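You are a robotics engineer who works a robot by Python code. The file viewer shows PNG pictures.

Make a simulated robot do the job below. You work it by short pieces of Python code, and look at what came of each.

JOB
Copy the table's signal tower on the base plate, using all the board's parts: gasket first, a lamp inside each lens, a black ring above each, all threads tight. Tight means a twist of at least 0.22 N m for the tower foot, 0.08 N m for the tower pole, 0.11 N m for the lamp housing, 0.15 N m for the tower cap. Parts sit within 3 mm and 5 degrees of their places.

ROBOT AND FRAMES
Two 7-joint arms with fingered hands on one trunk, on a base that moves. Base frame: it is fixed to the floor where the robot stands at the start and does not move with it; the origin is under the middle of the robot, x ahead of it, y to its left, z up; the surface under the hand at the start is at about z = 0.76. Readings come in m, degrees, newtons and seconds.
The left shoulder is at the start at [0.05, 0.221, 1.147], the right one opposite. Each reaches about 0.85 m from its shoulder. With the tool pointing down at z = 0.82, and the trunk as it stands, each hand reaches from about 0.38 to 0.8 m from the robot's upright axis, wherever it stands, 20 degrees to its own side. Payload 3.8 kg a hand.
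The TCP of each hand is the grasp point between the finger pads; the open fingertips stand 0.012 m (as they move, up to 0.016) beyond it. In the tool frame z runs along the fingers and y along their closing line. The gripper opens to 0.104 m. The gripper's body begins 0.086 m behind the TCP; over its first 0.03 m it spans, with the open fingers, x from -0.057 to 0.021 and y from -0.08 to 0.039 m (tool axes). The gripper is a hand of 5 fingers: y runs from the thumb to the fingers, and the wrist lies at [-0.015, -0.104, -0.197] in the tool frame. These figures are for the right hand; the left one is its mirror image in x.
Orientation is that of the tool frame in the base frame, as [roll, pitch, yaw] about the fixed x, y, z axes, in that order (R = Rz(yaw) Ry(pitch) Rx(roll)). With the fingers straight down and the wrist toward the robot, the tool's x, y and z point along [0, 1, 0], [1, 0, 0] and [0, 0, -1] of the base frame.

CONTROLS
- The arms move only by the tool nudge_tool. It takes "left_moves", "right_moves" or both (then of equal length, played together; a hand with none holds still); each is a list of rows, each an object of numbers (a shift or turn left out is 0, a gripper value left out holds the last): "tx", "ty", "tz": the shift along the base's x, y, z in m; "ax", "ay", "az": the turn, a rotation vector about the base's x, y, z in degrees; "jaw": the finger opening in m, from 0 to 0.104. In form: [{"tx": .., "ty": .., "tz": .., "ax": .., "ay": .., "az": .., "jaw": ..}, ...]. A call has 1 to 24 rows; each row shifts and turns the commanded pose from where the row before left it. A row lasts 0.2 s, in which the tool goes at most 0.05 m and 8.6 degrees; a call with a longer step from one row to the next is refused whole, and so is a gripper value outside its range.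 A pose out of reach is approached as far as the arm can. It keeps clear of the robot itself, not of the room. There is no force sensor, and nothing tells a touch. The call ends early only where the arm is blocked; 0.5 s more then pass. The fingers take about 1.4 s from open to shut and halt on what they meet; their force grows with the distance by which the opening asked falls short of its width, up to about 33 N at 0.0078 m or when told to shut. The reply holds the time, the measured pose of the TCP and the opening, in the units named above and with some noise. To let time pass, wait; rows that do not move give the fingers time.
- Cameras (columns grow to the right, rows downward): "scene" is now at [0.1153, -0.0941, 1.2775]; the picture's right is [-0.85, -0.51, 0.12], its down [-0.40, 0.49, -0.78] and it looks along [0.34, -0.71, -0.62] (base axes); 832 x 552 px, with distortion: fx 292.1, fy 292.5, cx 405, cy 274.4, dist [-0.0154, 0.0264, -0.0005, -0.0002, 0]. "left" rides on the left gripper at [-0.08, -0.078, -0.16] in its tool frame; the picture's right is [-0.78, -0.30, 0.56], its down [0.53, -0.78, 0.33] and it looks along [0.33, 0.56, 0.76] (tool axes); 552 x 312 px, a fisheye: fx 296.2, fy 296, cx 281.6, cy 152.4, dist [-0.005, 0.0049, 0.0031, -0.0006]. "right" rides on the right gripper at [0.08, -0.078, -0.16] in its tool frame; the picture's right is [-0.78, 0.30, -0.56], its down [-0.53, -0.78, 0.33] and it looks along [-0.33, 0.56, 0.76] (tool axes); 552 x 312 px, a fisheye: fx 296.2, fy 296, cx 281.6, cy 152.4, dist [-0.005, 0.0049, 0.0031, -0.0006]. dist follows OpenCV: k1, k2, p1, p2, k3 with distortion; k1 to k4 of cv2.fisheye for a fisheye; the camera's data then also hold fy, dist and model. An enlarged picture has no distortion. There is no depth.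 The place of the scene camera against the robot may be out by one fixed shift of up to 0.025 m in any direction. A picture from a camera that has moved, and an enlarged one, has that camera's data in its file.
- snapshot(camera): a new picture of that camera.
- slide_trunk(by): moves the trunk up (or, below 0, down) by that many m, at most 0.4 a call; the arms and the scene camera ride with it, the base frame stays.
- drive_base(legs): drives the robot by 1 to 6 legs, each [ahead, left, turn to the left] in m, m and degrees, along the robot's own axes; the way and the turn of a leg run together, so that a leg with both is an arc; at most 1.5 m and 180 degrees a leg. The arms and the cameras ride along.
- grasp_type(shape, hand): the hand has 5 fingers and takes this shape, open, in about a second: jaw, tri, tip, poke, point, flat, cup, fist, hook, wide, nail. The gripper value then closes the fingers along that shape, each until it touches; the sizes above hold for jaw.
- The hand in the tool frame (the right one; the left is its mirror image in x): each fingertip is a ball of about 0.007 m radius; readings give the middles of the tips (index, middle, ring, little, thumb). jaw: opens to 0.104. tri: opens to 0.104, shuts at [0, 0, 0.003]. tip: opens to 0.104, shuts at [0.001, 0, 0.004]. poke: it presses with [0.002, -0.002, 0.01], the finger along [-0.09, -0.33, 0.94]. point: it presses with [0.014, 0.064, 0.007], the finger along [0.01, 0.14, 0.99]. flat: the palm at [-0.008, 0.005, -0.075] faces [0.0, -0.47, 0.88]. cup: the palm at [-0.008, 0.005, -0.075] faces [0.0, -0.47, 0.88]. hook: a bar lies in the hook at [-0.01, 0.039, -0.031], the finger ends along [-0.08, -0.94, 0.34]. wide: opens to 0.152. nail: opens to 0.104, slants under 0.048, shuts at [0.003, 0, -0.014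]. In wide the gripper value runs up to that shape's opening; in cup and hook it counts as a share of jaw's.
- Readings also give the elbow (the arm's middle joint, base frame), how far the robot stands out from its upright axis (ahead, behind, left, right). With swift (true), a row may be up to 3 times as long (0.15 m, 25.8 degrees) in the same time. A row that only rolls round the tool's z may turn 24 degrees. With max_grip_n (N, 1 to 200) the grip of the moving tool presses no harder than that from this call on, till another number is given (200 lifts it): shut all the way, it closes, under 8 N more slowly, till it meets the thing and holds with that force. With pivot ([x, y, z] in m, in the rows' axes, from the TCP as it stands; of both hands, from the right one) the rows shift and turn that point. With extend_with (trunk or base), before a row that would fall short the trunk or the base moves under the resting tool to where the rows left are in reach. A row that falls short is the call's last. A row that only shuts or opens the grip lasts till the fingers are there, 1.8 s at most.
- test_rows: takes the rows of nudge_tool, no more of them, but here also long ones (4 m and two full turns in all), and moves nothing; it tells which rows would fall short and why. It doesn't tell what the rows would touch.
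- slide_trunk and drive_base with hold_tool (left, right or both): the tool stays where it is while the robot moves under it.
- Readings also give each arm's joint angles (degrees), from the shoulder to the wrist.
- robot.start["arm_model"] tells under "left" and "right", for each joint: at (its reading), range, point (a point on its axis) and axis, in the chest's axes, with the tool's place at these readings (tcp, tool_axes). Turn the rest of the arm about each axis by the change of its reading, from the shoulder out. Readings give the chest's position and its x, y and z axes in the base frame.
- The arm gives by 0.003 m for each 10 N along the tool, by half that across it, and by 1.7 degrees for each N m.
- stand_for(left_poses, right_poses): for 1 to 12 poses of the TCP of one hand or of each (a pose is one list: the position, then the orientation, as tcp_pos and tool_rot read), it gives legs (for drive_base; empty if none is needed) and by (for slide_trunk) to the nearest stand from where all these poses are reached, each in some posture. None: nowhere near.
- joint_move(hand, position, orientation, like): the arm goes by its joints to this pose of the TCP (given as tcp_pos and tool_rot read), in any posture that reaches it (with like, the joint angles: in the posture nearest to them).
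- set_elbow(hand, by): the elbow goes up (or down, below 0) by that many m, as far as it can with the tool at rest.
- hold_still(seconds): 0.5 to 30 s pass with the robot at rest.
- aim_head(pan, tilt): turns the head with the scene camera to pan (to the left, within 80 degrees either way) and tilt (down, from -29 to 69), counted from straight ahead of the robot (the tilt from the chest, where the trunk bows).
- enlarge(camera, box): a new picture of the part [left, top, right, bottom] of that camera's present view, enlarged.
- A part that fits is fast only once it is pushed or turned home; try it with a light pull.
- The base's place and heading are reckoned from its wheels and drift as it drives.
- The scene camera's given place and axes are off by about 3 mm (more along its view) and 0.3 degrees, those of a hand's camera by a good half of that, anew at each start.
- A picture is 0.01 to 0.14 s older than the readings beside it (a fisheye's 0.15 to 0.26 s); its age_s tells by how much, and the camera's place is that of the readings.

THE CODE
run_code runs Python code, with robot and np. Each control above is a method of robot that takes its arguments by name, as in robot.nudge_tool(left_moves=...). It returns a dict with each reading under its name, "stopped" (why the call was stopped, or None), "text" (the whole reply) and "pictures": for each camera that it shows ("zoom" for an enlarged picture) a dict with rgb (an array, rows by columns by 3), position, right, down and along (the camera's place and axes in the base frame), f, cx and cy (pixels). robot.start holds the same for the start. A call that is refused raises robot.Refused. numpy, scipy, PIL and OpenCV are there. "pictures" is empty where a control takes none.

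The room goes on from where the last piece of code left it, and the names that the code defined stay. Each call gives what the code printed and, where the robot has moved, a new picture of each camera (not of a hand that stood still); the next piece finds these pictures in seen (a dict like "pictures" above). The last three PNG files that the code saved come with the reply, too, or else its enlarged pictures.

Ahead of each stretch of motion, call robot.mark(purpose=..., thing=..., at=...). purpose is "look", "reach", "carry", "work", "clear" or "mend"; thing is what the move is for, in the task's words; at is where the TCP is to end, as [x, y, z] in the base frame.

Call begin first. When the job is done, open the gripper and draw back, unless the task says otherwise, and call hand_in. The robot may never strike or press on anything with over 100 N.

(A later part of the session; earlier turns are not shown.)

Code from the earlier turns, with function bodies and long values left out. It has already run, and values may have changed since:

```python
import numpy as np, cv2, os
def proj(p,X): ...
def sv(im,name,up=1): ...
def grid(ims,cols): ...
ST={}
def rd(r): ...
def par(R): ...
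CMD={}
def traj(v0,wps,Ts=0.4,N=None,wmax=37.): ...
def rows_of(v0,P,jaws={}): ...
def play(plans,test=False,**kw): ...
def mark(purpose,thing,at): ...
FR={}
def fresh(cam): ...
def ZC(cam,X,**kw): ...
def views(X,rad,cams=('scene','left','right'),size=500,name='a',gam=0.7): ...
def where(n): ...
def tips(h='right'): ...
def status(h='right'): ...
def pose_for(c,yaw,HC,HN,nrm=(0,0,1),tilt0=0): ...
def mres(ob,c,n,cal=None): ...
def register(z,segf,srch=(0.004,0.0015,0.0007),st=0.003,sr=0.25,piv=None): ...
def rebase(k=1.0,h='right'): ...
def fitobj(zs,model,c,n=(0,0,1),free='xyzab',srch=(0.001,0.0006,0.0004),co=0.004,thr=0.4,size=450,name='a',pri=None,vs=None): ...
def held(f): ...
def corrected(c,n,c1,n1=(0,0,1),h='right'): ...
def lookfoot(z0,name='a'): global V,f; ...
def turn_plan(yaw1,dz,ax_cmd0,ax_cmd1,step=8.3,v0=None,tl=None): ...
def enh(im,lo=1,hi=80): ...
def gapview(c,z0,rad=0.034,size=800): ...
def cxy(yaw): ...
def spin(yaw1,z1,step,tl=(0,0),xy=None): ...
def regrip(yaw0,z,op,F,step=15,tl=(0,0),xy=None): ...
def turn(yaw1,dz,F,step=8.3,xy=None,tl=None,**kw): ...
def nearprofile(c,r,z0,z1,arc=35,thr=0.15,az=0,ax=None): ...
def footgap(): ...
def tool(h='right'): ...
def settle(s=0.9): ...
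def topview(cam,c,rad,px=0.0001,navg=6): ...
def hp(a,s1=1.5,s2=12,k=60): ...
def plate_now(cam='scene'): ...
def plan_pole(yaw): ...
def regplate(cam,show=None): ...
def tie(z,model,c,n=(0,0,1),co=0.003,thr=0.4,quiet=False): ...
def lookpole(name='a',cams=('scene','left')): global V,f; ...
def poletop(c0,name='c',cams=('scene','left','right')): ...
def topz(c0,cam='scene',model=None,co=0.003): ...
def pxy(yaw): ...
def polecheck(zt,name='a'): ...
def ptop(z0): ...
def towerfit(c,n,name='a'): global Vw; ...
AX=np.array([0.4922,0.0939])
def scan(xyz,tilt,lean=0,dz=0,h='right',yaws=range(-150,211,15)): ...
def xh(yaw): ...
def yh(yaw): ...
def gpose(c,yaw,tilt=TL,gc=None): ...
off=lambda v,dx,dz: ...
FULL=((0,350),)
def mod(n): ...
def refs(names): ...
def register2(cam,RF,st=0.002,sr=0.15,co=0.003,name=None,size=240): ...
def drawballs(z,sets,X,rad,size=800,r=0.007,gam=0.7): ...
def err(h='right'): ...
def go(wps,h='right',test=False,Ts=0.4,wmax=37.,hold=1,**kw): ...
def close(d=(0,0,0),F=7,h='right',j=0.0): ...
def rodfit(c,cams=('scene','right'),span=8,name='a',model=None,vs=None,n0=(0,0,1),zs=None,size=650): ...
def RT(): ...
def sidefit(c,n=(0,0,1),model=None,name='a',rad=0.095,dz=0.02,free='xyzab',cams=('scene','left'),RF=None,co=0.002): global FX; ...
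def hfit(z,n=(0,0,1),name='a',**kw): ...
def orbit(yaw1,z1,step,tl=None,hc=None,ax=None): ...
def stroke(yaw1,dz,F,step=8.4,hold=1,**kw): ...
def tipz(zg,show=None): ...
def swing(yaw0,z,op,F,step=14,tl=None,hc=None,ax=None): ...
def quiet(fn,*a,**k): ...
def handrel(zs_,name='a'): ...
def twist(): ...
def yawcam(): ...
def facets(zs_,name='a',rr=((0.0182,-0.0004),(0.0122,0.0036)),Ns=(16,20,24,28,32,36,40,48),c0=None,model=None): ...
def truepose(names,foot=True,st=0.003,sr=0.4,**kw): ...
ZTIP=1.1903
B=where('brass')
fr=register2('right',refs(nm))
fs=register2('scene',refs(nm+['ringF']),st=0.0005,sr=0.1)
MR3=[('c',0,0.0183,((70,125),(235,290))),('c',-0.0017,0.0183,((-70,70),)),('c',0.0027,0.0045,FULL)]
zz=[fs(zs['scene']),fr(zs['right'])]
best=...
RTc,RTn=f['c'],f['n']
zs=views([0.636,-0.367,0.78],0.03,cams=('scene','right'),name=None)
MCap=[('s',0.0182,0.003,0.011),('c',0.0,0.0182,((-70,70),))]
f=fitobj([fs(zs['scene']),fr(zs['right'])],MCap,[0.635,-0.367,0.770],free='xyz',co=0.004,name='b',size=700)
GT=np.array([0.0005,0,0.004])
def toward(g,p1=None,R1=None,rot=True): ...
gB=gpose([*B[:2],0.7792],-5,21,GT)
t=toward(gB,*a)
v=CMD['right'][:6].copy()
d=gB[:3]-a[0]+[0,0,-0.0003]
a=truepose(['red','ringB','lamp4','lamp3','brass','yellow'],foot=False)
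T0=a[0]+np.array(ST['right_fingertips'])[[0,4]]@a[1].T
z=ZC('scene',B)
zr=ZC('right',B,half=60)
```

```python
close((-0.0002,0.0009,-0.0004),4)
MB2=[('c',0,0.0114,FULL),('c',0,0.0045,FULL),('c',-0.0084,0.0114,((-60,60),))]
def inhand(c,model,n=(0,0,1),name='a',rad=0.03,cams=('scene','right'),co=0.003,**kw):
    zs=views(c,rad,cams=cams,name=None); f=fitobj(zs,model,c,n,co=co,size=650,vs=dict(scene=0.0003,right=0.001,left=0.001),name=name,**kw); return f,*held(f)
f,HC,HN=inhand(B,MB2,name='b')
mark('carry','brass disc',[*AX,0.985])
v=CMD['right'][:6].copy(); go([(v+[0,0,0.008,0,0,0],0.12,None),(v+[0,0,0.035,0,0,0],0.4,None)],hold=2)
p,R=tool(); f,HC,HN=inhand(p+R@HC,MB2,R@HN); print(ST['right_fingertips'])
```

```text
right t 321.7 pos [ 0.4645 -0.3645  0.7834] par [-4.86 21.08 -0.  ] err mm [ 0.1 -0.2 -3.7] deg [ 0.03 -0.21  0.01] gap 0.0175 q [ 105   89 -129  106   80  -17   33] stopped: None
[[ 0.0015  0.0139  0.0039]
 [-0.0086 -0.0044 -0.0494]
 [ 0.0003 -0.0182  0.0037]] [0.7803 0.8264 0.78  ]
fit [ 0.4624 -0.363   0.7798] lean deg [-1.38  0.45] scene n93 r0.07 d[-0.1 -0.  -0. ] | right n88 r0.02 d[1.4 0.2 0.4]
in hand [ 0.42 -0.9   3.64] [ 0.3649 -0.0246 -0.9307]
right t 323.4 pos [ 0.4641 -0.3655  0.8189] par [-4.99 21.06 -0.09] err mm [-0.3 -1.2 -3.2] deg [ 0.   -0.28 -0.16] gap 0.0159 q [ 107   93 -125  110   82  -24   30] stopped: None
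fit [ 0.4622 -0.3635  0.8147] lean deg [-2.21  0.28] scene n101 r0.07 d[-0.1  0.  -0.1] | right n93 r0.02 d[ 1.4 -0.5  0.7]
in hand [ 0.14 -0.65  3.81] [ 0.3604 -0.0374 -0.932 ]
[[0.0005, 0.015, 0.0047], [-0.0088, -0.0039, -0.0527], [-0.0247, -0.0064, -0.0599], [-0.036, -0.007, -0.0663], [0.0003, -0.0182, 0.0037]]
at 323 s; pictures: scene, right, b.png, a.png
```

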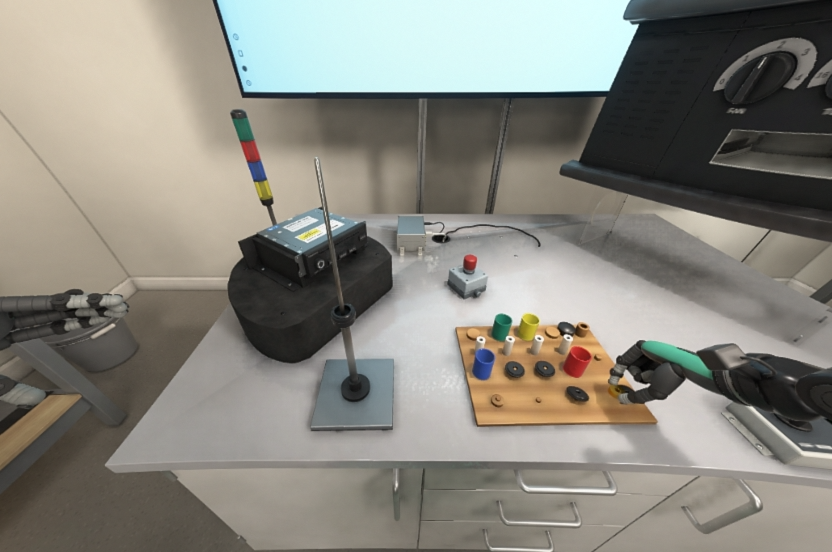

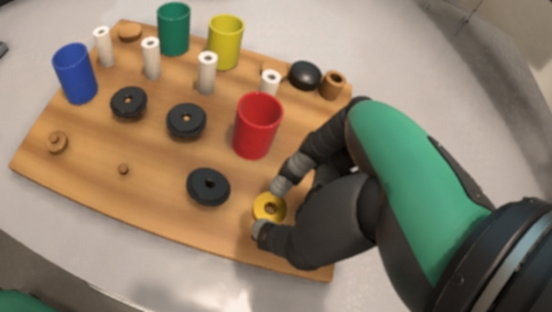

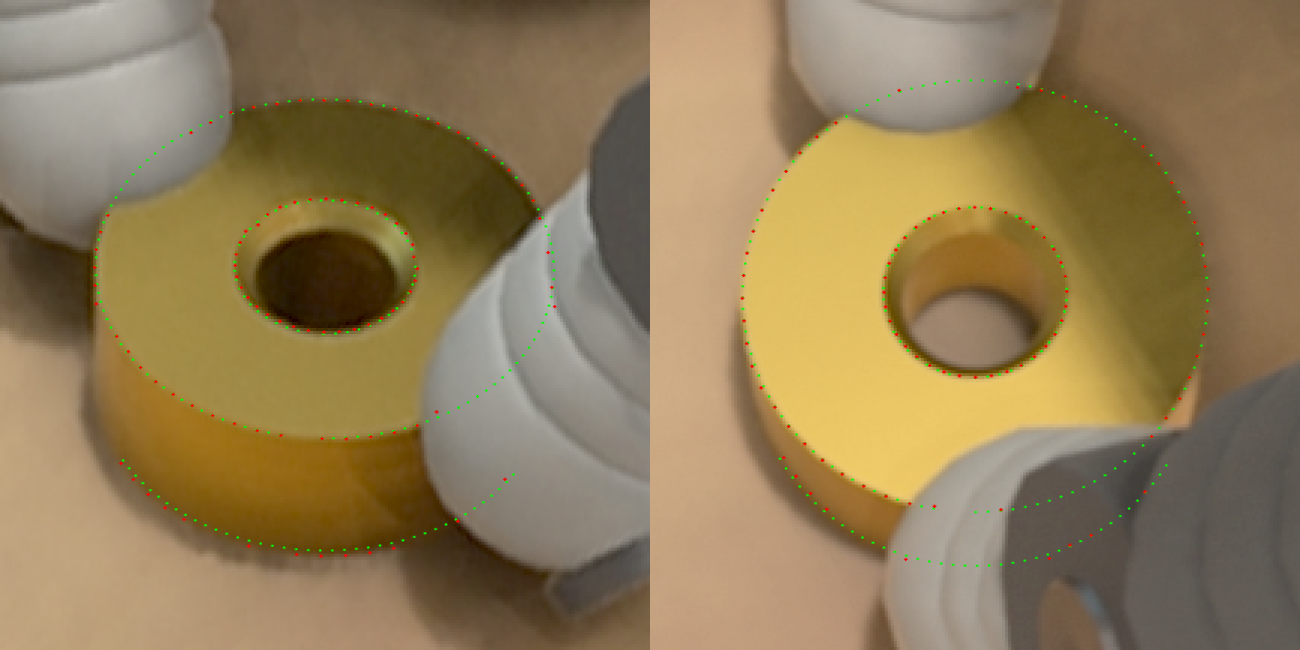

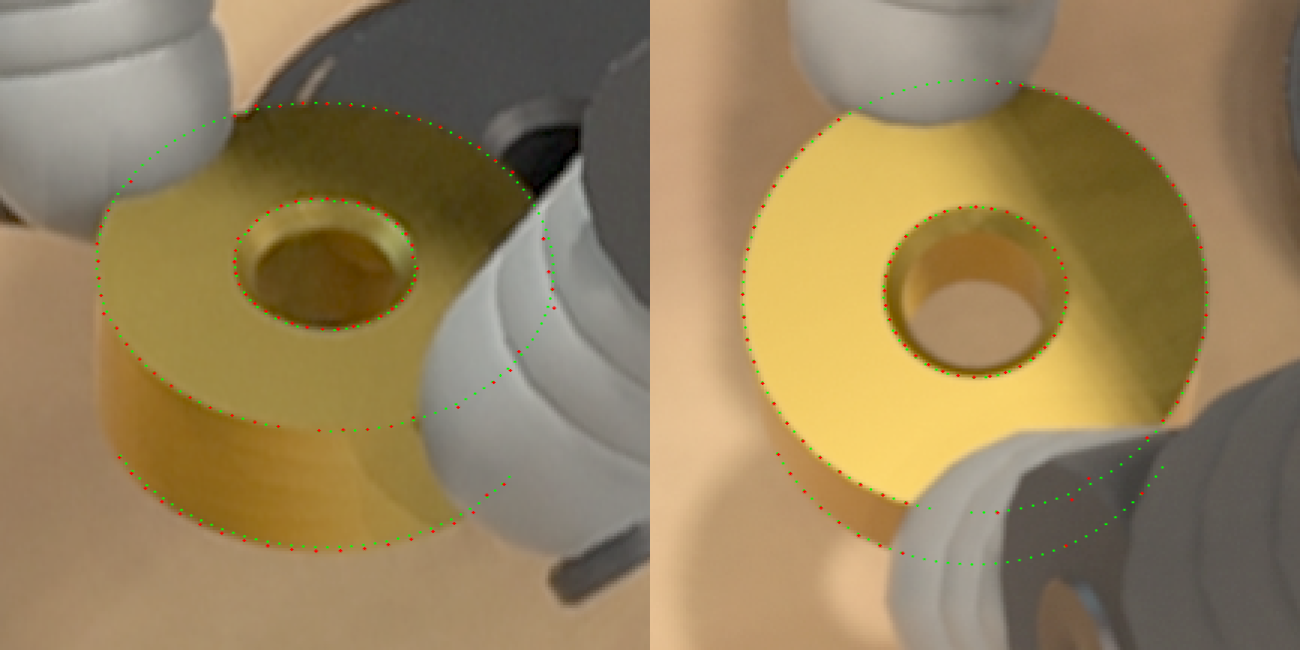

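```python
YT=55
def carry_wps(tg,v=None):
    v=CMD['right'][:6].copy(); e=np.r_[err(),0,0,0]; tg=tg-e*[0.5,0.5,1,0,0,0]
    w1=np.r_[v[0],v[1]+0.03,v[2]+0.07,v[3]+8,tg[4:]]; w2=np.r_[tg[0],tg[1]-0.09,tg[2]+0.012,tg[3]-10,tg[4:]]
    return [(w1,0.8,None),(w2,0.9,None),(tg+[0,0,0.008,0,0,0],0.6,None),(tg,0.15,None)]
tg=pose_for([*AX,ZTIP+0.0084+0.014],YT,HC,HN,tilt0=21); print(tg)
wps=carry_wps(tg); go(wps+[(tg+[0,0,-0.24,0,0,0],1,None)],test=True)
```

```text
[ 0.4939  0.0937  1.2162 55.     21.1275  2.2962]
29 rows: every row is in reach
right fingertips at the last pose, as now bent (base frame): [[0.378, -0.589, 0.967], [0.398, -0.616, 1.017], [0.414, -0.625, 1.019], [0.425, -0.63, 1.02], [0.366, -0.62, 0.969]]
at 323 s; pictures: scene
```

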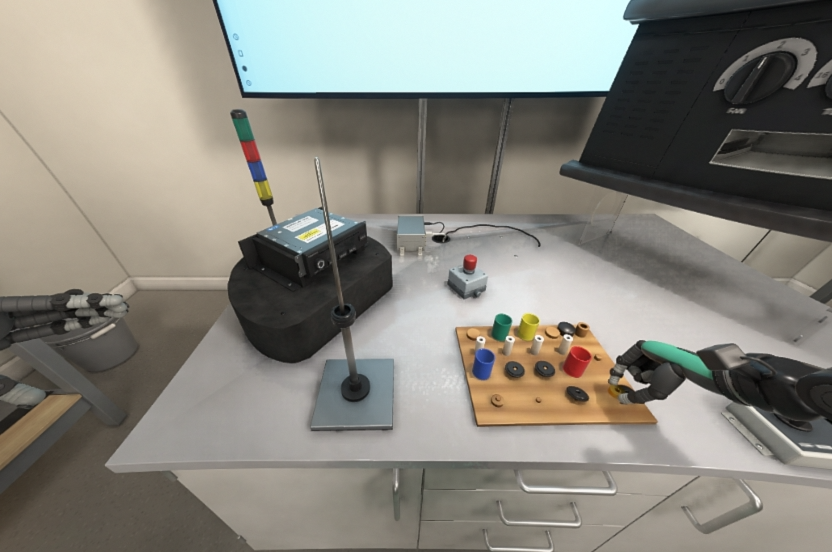

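```python
MTop=[('s',0.003,-0.07,-0.005),('c',0,0.00125,((-90,90),))]
f=sidefit([*AX,ZTIP],model=[('s',0.003,-0.2,-0.005)],rad=0.12,dz=-0.1,free='xyab',name='b'); RODc,RODn=f['c'].copy(),f['n'].copy()
def rod(z): return RODc+RODn*(z-RODc[2])/RODn[2]
print(rod(1.19),rod(0.98))
go(wps,hold=2,Ts=0.5)
p,R=tool(); c=p+R@HC
Vw=views([*AX,1.2],0.04,size=650,name='c')
f,HC,HN=inhand(c,MB2,R@HN,cams=('scene','left','right'))
```

```text
reg scene [-0.01  0.11  0.05] [-0.01 -0.    0.  ] [(81, 0.08), (73, 0.05)]
reg left [ 0.43 -0.29 -0.8 ] [-0.01  0.08  0.01] [(114, 0.14), (69, 0.12)]
fit [0.4931 0.0939 1.1903] lean deg [ 0.08 -0.02] scene n72 r0.15 d[-0. -0.  0.] | left n47 r0.07 d[ 0.  0. -0.]
[0.4931 0.0939 1.19  ] [0.4928 0.0939 0.98  ]
right t 329.1 pos [0.4942 0.0943 1.2165] par [54.76 21.22  2.2 ] err mm [ 0.2  0.  -2.9] deg [ 0.13  0.02 -0.28] gap 0.0158 q [125  15 -86  65 128 -74   7] stopped: None
fit [0.492  0.0937 1.2119] lean deg [-0.53 -0.4 ] scene n88 r0.13 d[-0.  -0.1 -0.2] | left n48 r0.11 d[-0.4  0.3  1.4] | right n89 r0.05 d[0.8 0.8 1. ]
in hand [-0.12 -0.5   3.83] [ 0.3652 -0.0468 -0.9298]
at 329 s; pictures: scene, right, b.png, c.png, a.png
```

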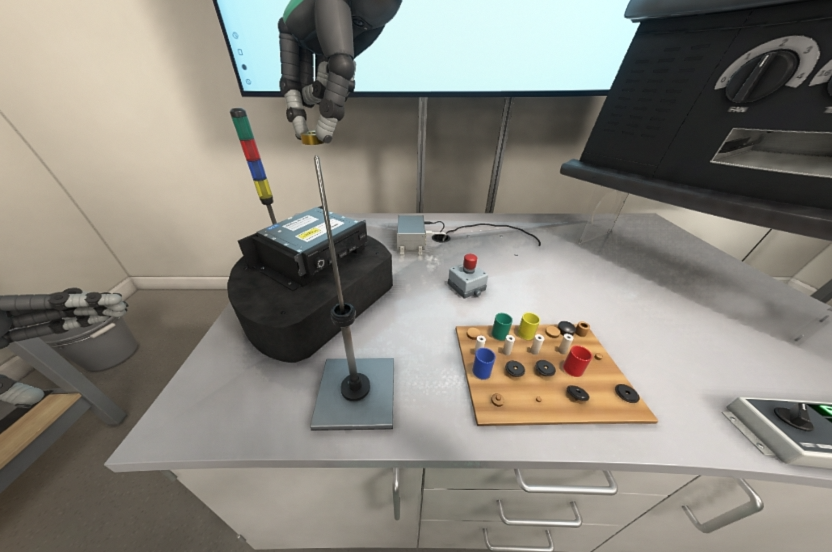

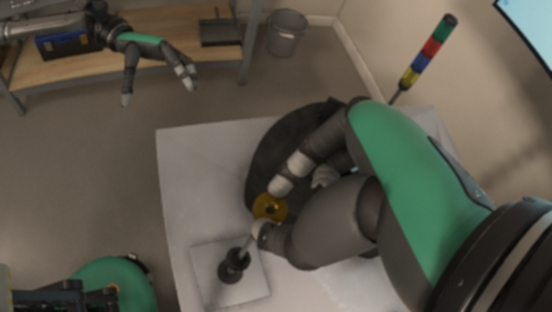

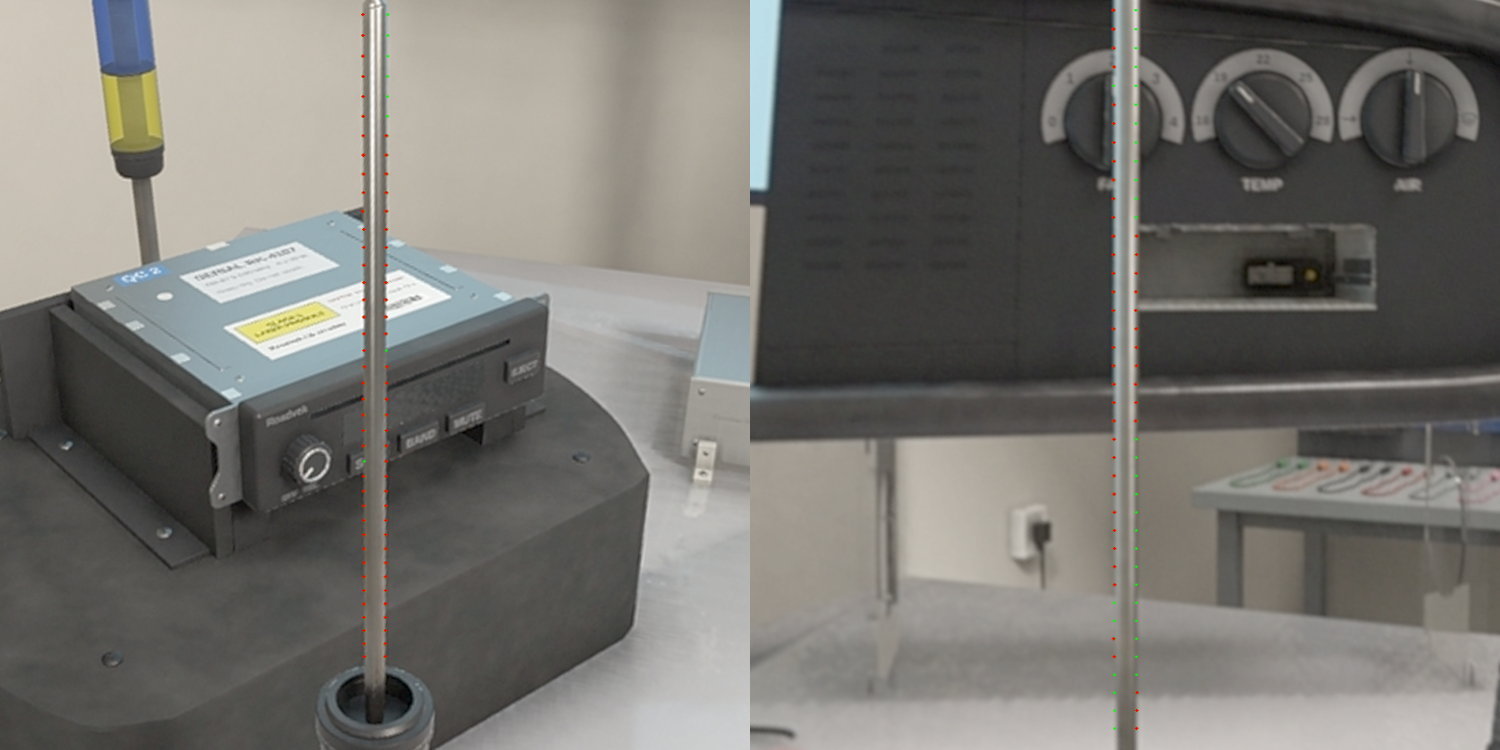

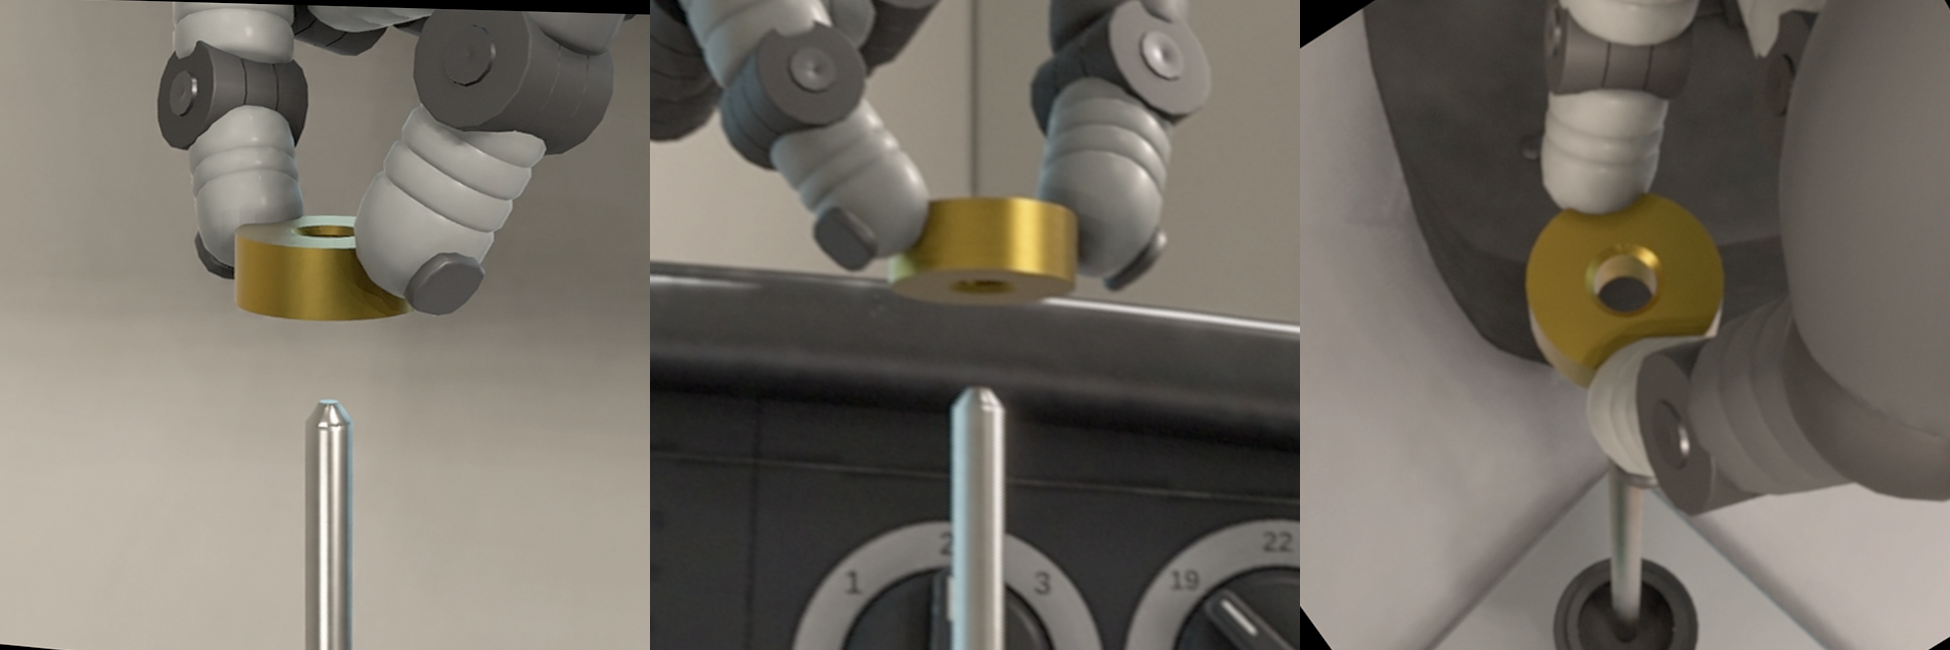

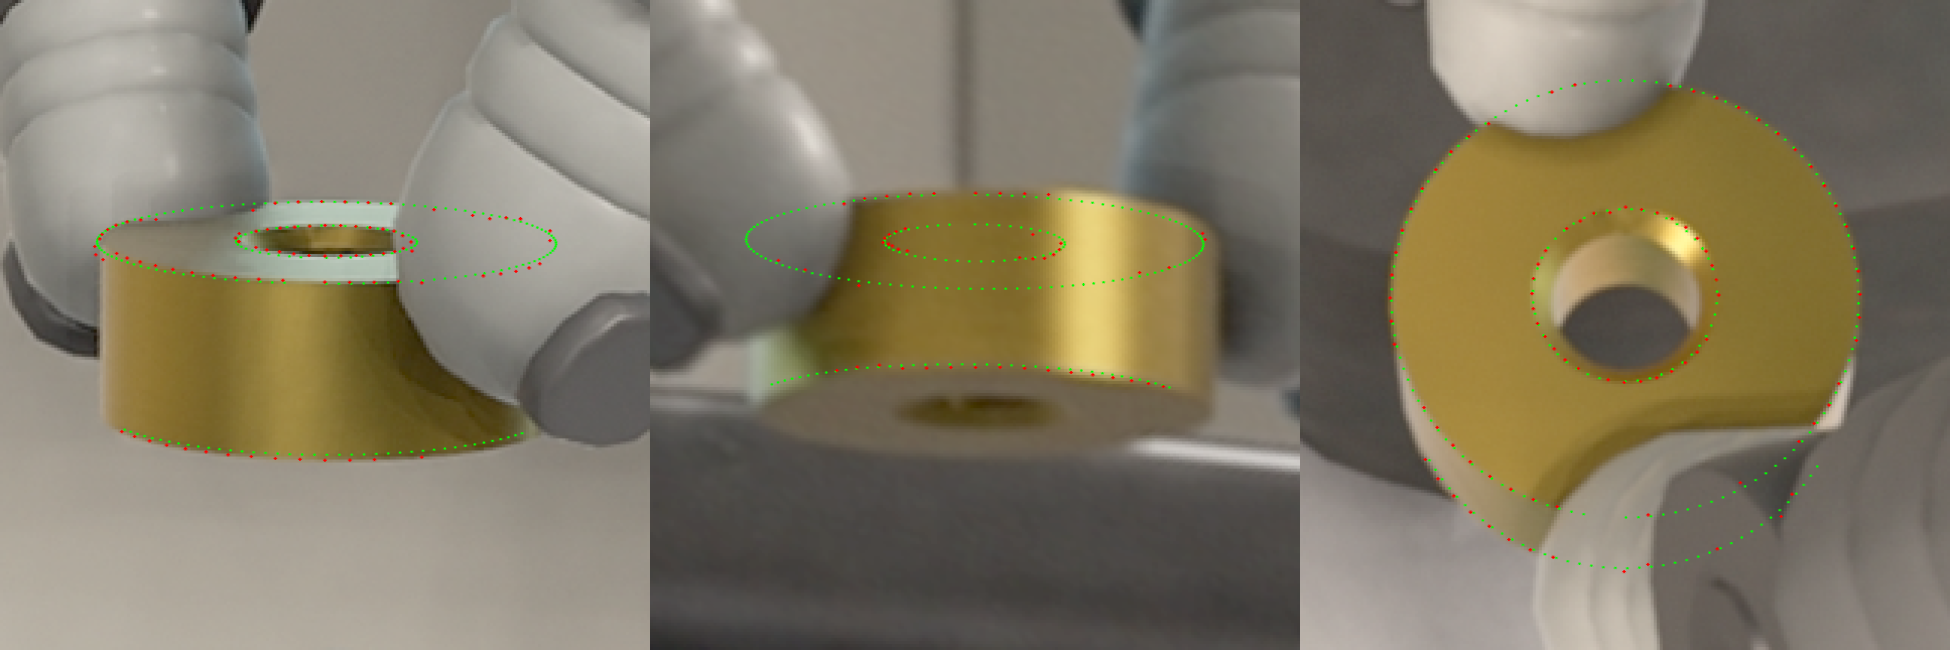

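```python
MRS=[('s',0.003,-0.06,-0.006)]
def rodshift(cams=('scene','left')):
    """how far the rod's top stands off its rest place in each side view"""
    out={}
    for k in cams:
        fx=quiet(register2,k,RT(),st=0.0005 if k=='scene' else 0.0015,sr=0.05 if k=='scene' else 0.1); z=fx(ZC(k,rod(ZTIP-0.02),half=50)); c=rod(ZTIP)
        y=quiet(tie,z,[('s',0.003,-0.03,-0.004)],c,co=0.003)(z); d=z['position']-y['position']; e1=np.cross(c-z['position'],[0,0,1.]); e1/=np.linalg.norm(e1); out[k]=round(float(d@e1*1e3),2)
    print('rod top aside mm',out); return out
rodshift()
v=CMD['right'][:6].copy(); v1=v+[0.0005,0.0002,0,0,0,0]
go([(v1+[0,0,-0.006,0,0,0],0.12,None),(v1+[0,0,-0.028,0,0,0],0.12,None),(v1+[0,0,-0.12,0,0,0],0.35,None)],hold=2)
rodshift(); p,R=tool()
f,HC,HN=inhand(p+R@HC,MB2,R@HN,cams=('scene','right')); print((f['c']-rod(f['c'][2]))*1e3)
Vw=views(f['c']+[0,0,0.04],0.08,size=650,name='b')
```

```text
rod top aside mm {'scene': 0.05, 'left': 0.51}
right t 332.8 pos [0.4938 0.0951 1.0952] par [54.65 21.21  2.27] err mm [-0.8  0.6 -4.2] deg [ 0.07  0.06 -0.36] gap 0.0155 q [116  22 -92  81 122 -60   8] stopped: None
rod top aside mm {'scene': 0.54, 'left': 1.32}
fit [0.49   0.0967 1.0929] lean deg [-2.42 -0.9 ] scene n53 r0.16 d[-0.1  0.3  0.1] | right n70 r0.11 d[ 0.6 -3.4 -0.9]
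in hand [ 0.32 -3.19  3.65] [ 0.3851 -0.0738 -0.9199]
[-2.9508  2.7677  0.    ]
at 333 s; pictures: scene, right, a.png, b.png
```

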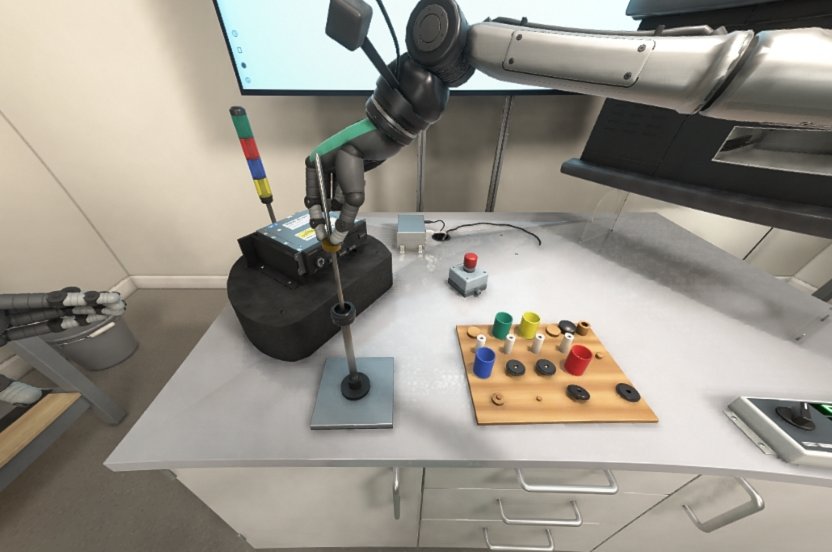

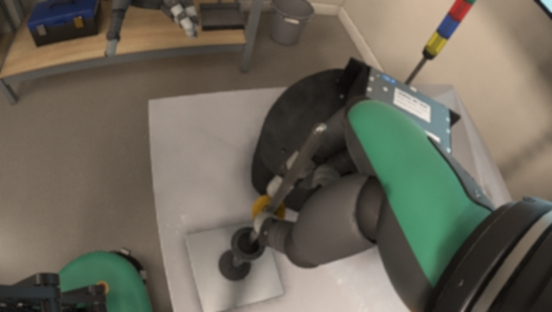

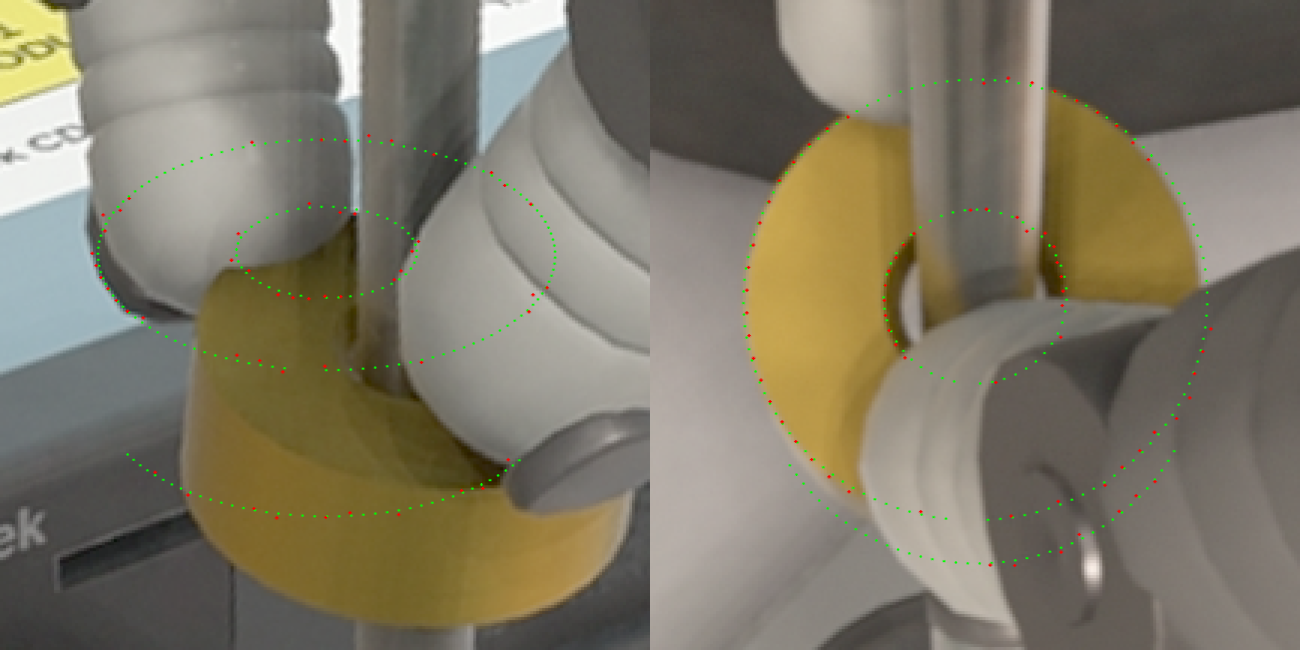

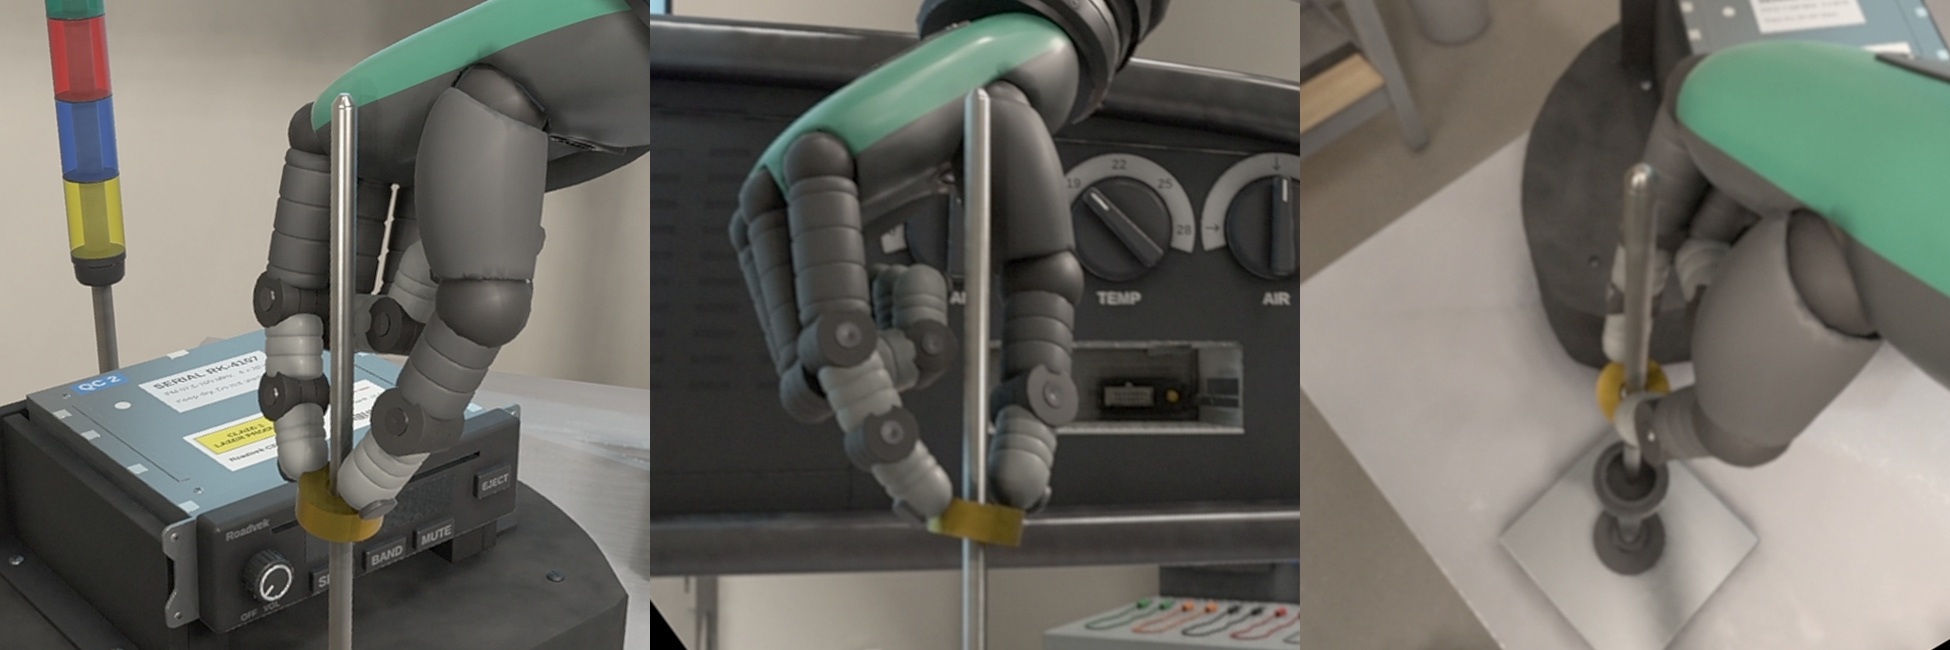

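```python
FR.clear()
Vw=views([*AX,1.088],0.03,size=650,name='b')
print(ST['right_fingertips'],ST['time'])
```

```text
[[0.0008, 0.0135, 0.0045], [-0.0088, -0.0042, -0.0533], [-0.0248, -0.0054, -0.0611], [-0.036, -0.007, -0.0663], [0.002, -0.0132, 0.0029]] 332.8
at 333 s; pictures: b.png
```

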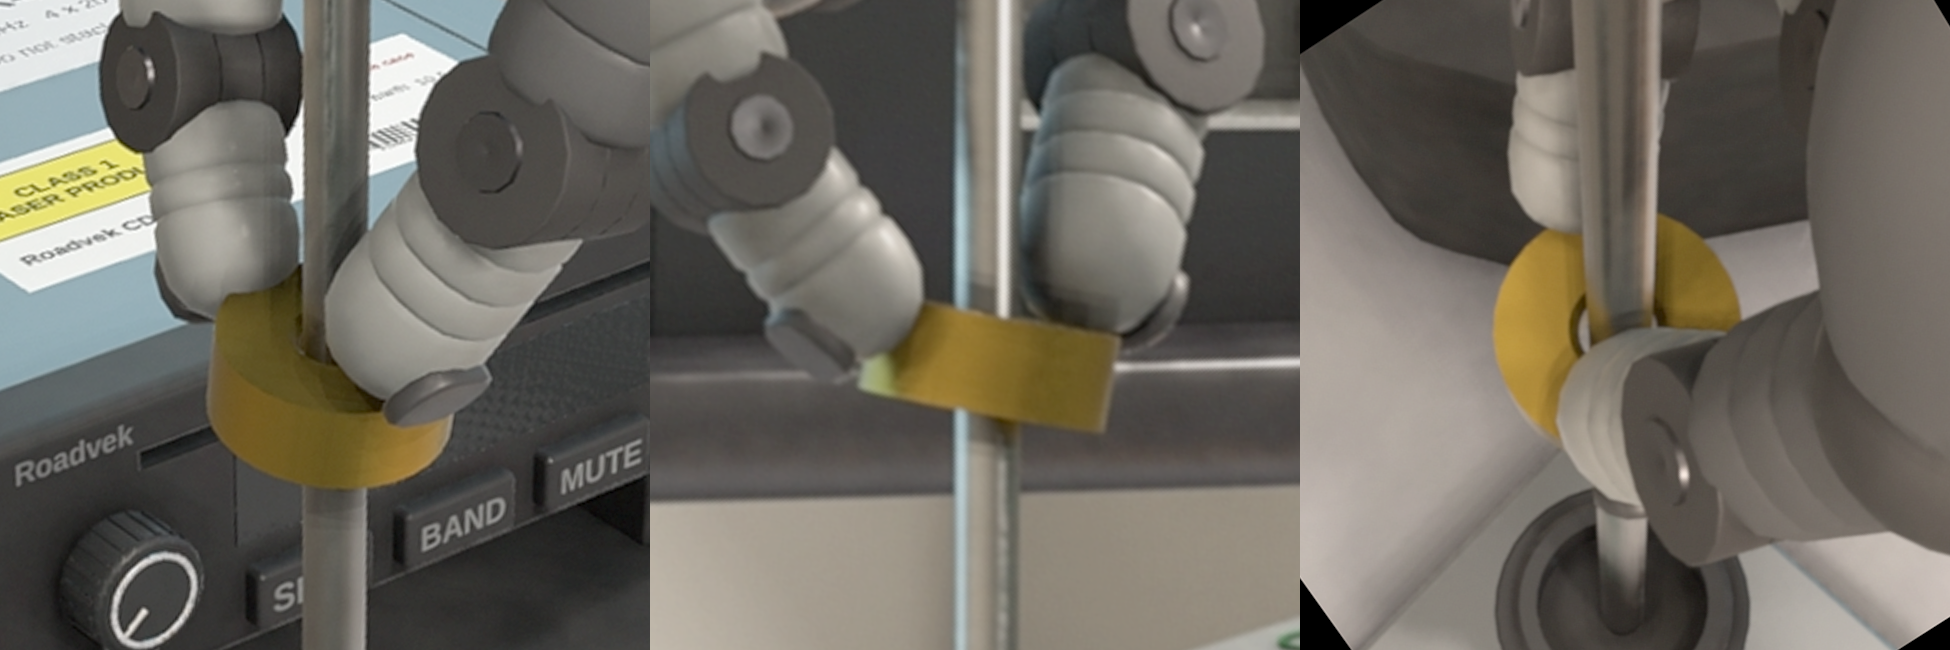

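```python
v=CMD['right'][:6].copy(); v1=v+[0.0004,0.0004,0,0,0,0]
go([(v1+[0,0,-0.01,0,0,0],0.15,None),(v1+[0,0,-0.09,0,0,0],0.3,None),(v1+[0,0,-0.100,0,0,0],0.1,None)],hold=2)
rodshift(); Vw=views([*AX,0.982],0.035,size=650,name='b'); print(ST['right_fingertips'])
```

```text
right t 336.0 pos [0.4951 0.0965 0.9962] par [54.77 21.23  2.13] err mm [ 0.1  1.6 -3.1] deg [ 0.19 -0.01 -0.29] gap 0.0158 q [108  23 -98  86 117 -50   7] stopped: None
rod top aside mm {'scene': 0.28, 'left': 0.91}
[[0.002, 0.0128, 0.0027], [-0.008, -0.0031, -0.0551], [-0.0252, -0.0057, -0.0627], [-0.0357, -0.0058, -0.067], [0.0004, -0.0126, 0.0012]]
at 336 s; pictures: scene, right, b.png
```

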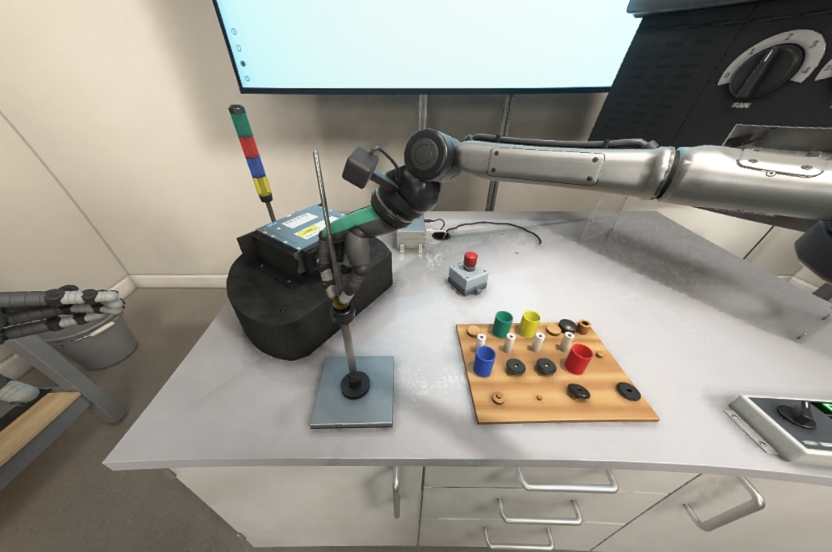

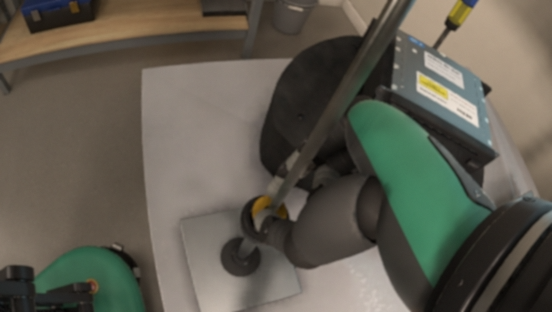

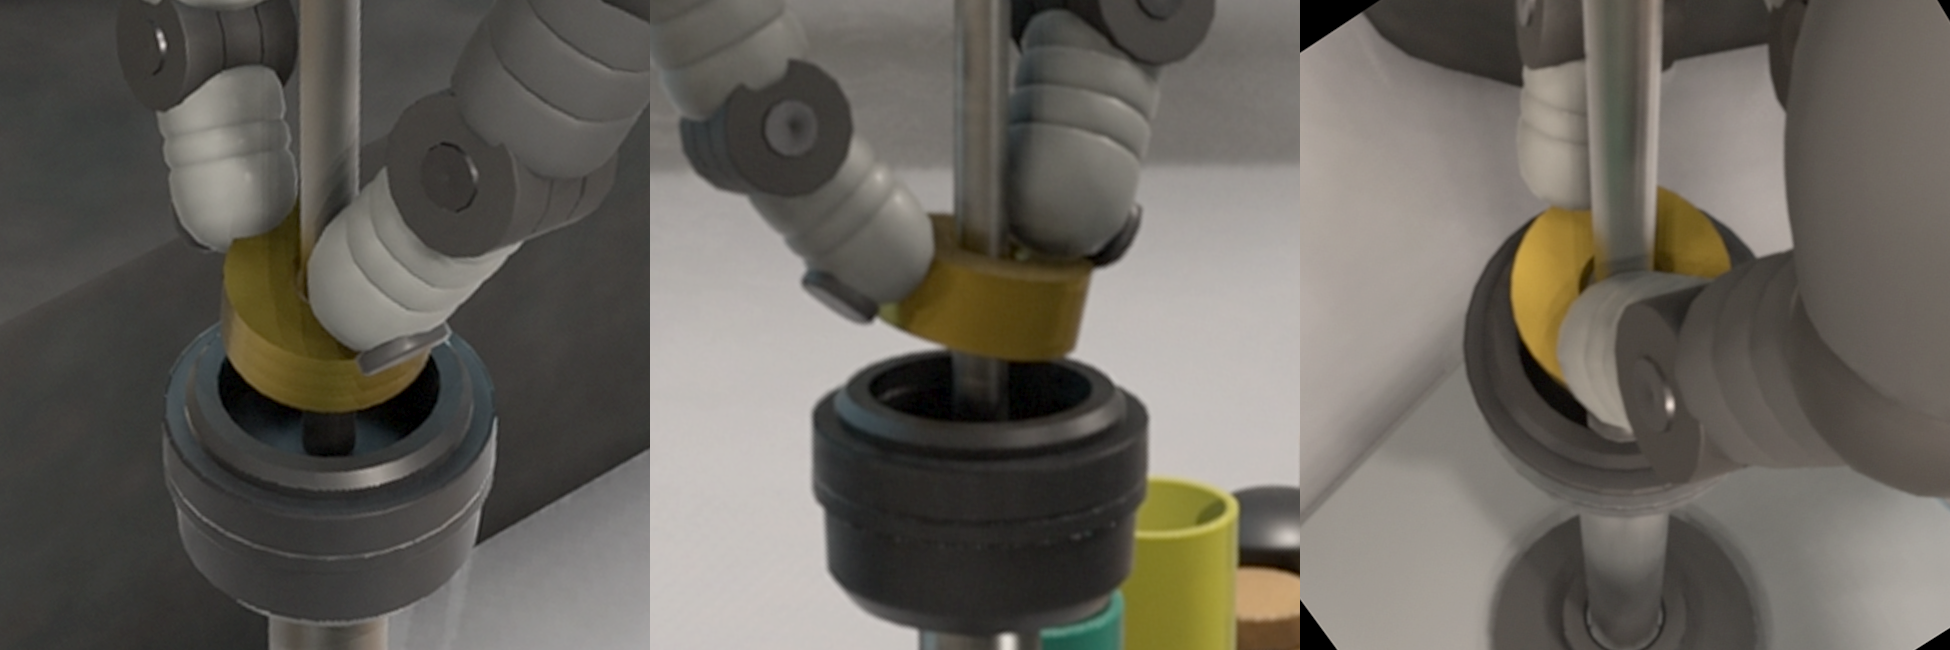

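```python
def release(d,op,F=20,h='right',hold=1):
    v=CMD[h][:6].copy(); v1=v+np.r_[d,0,0,0]; rows=rows_of(v,[v1,v1]) if np.any(d) else []
    if rows: rd(robot.nudge_tool(**{h+'_moves':rows})); CMD[h][:6]=v1
    r=rd(robot.nudge_tool(**{h+'_moves':[{'jaw':op}]+[{}]*hold},max_grip_n=F)); status(h)
release((0,0,-0.003),0.036,F=8)
Vw=views([*AX,0.978],0.035,size=650,name='b'); rodshift()
```

```text
right t 338.6 pos [0.4938 0.0958 0.9915] par [54.69 21.2   2.18] err mm [-1.2  0.9 -4.9] deg [ 0.13 -0.   -0.35] gap 0.0378 q [108  23 -98  86 116 -50   7] stopped: None
rod top aside mm {'scene': 0.05, 'left': 0.37}
at 339 s; pictures: scene, right, b.png
```

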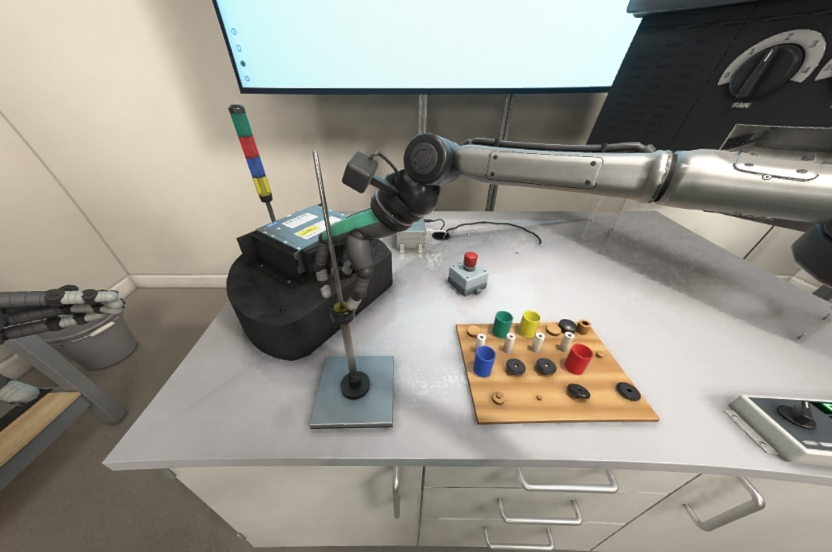

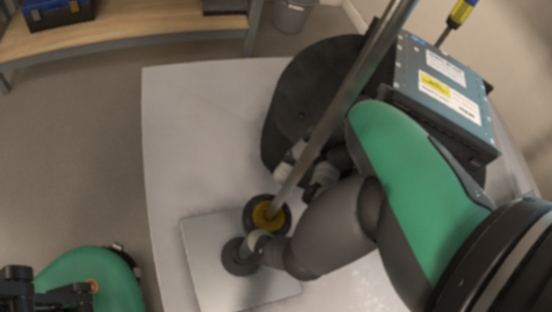

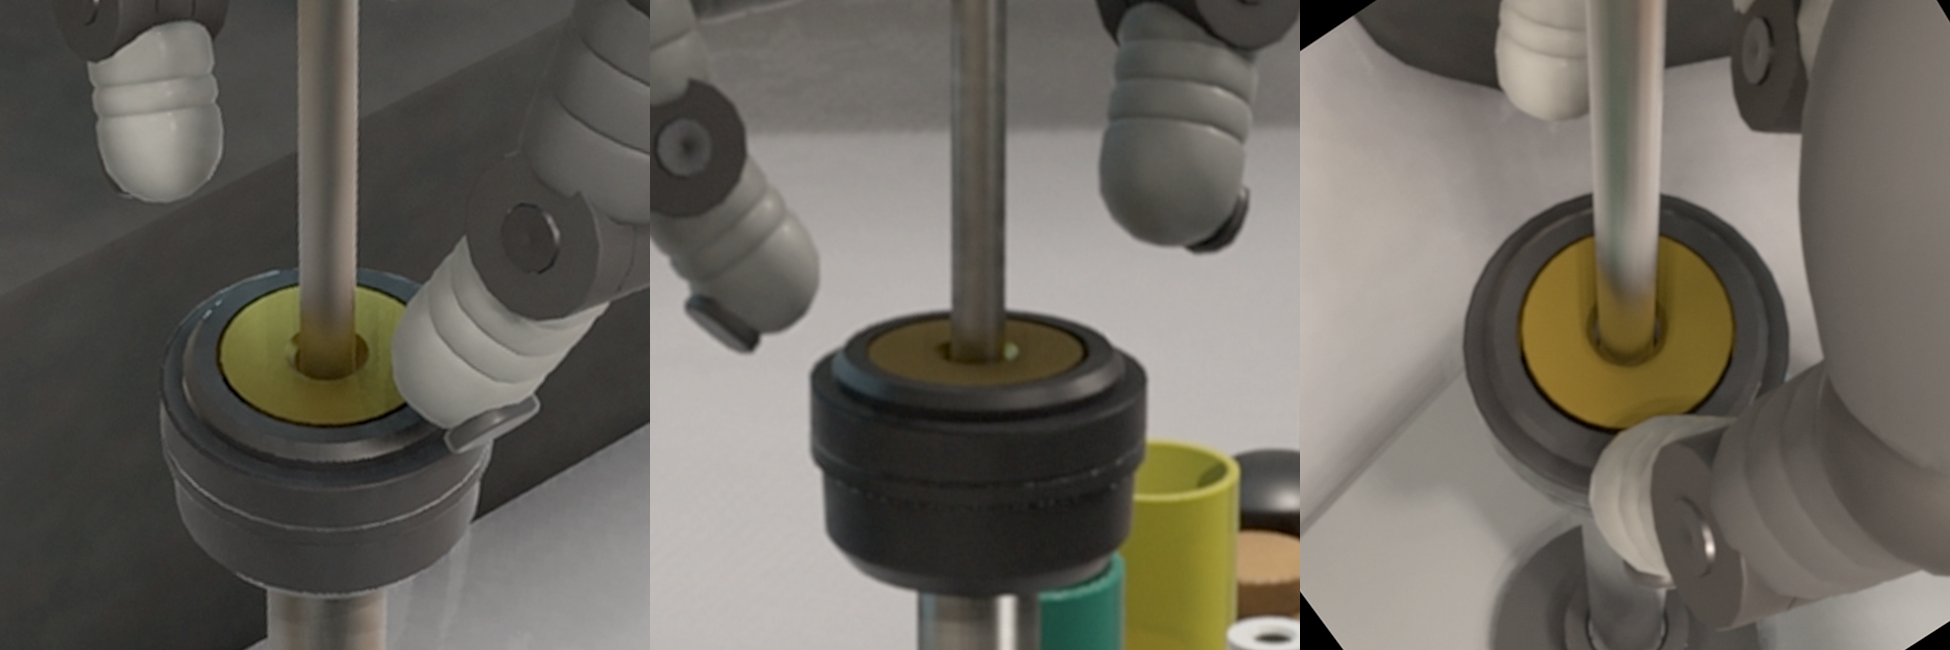

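```python
ONB=['lamp1','lamp2','lamp3','lamp4','red','blue','yellow','green','ringA','ringB','ringF']
def vis(names,maxd=0.42):
    c=fresh('right'); out=[]
    for n in names:
        u,v_=proj(c,where(n))[0]
        if 25<u<300 and 20<v_<295: out.append(n)
    return out
def leave_to(g,op,thing,prev,dz=0.035,out=0.05,up=0.004,hold=2,F=30,mid=None):
    v=CMD['right'][:6].copy(); e=np.r_[-0.0015,0.0008,err()[2]-0.0005,0,0,0]; t=g-e; w0=off(v,-out,up)
    mark('clear',prev,w0); P,J=traj(v,[(w0,0.5,None),(np.r_[w0[0]*0.7+t[0]*0.3,w0[1]*0.7+t[1]*0.3,w0[2]*0.8+(t[2]+0.07)*0.2,w0[3:]*0.75+t[3:]*0.25],1,None),(t+[0,0.004,dz+0.035,0,0,0],1,op),(t+[0,0,dz,0,0,0],0.4,None)])
    P=np.vstack([P]+[P[-1]]*hold); mark('reach',thing,g); return play({'right':(P,J)},max_grip_n=F)
L=where('lamp3'); gL=gpose([*L[:2],L[2]-0.0085],-50,21,GT); print(gL)
leave_to(gL,0.03,'lamp','brass disc')
nm=vis(ONB); print(nm); a=truepose(nm,foot=False); print('to go',(gL[:3]-a[0])*1e3)
Vw=views(L+[0,0,0.01],0.07,cams=('scene','right'),size=800)
```

```text
[  0.578   -0.2752   0.8085 -50.      21.       0.    ]
right t 343.3 pos [ 0.5788 -0.2771  0.8441] par [-50.11  20.97  -0.15] err mm [-0.6 -1.1 -4.8] deg [-0.13 -0.07 -0.16] gap 0.0293 q [ 110   58 -124  108   42  -61  128] stopped: None
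['lamp2', 'lamp3', 'yellow', 'green', 'ringB']
reg right [0.28 1.6  0.15] [ 0.13 -0.1   0.14] [(78, 0.11), (61, 0.05), (105, 0.05), (110, 0.06), (32, 0.06)]
true [ 0.5791 -0.2755  0.8443] -CMD mm [-0.35  0.54 -4.67] deg [ 0.005 -0.166 -0.017]
to go [ -1.1461   0.2636 -35.7155]
at 343 s; pictures: scene, right, a.png
```

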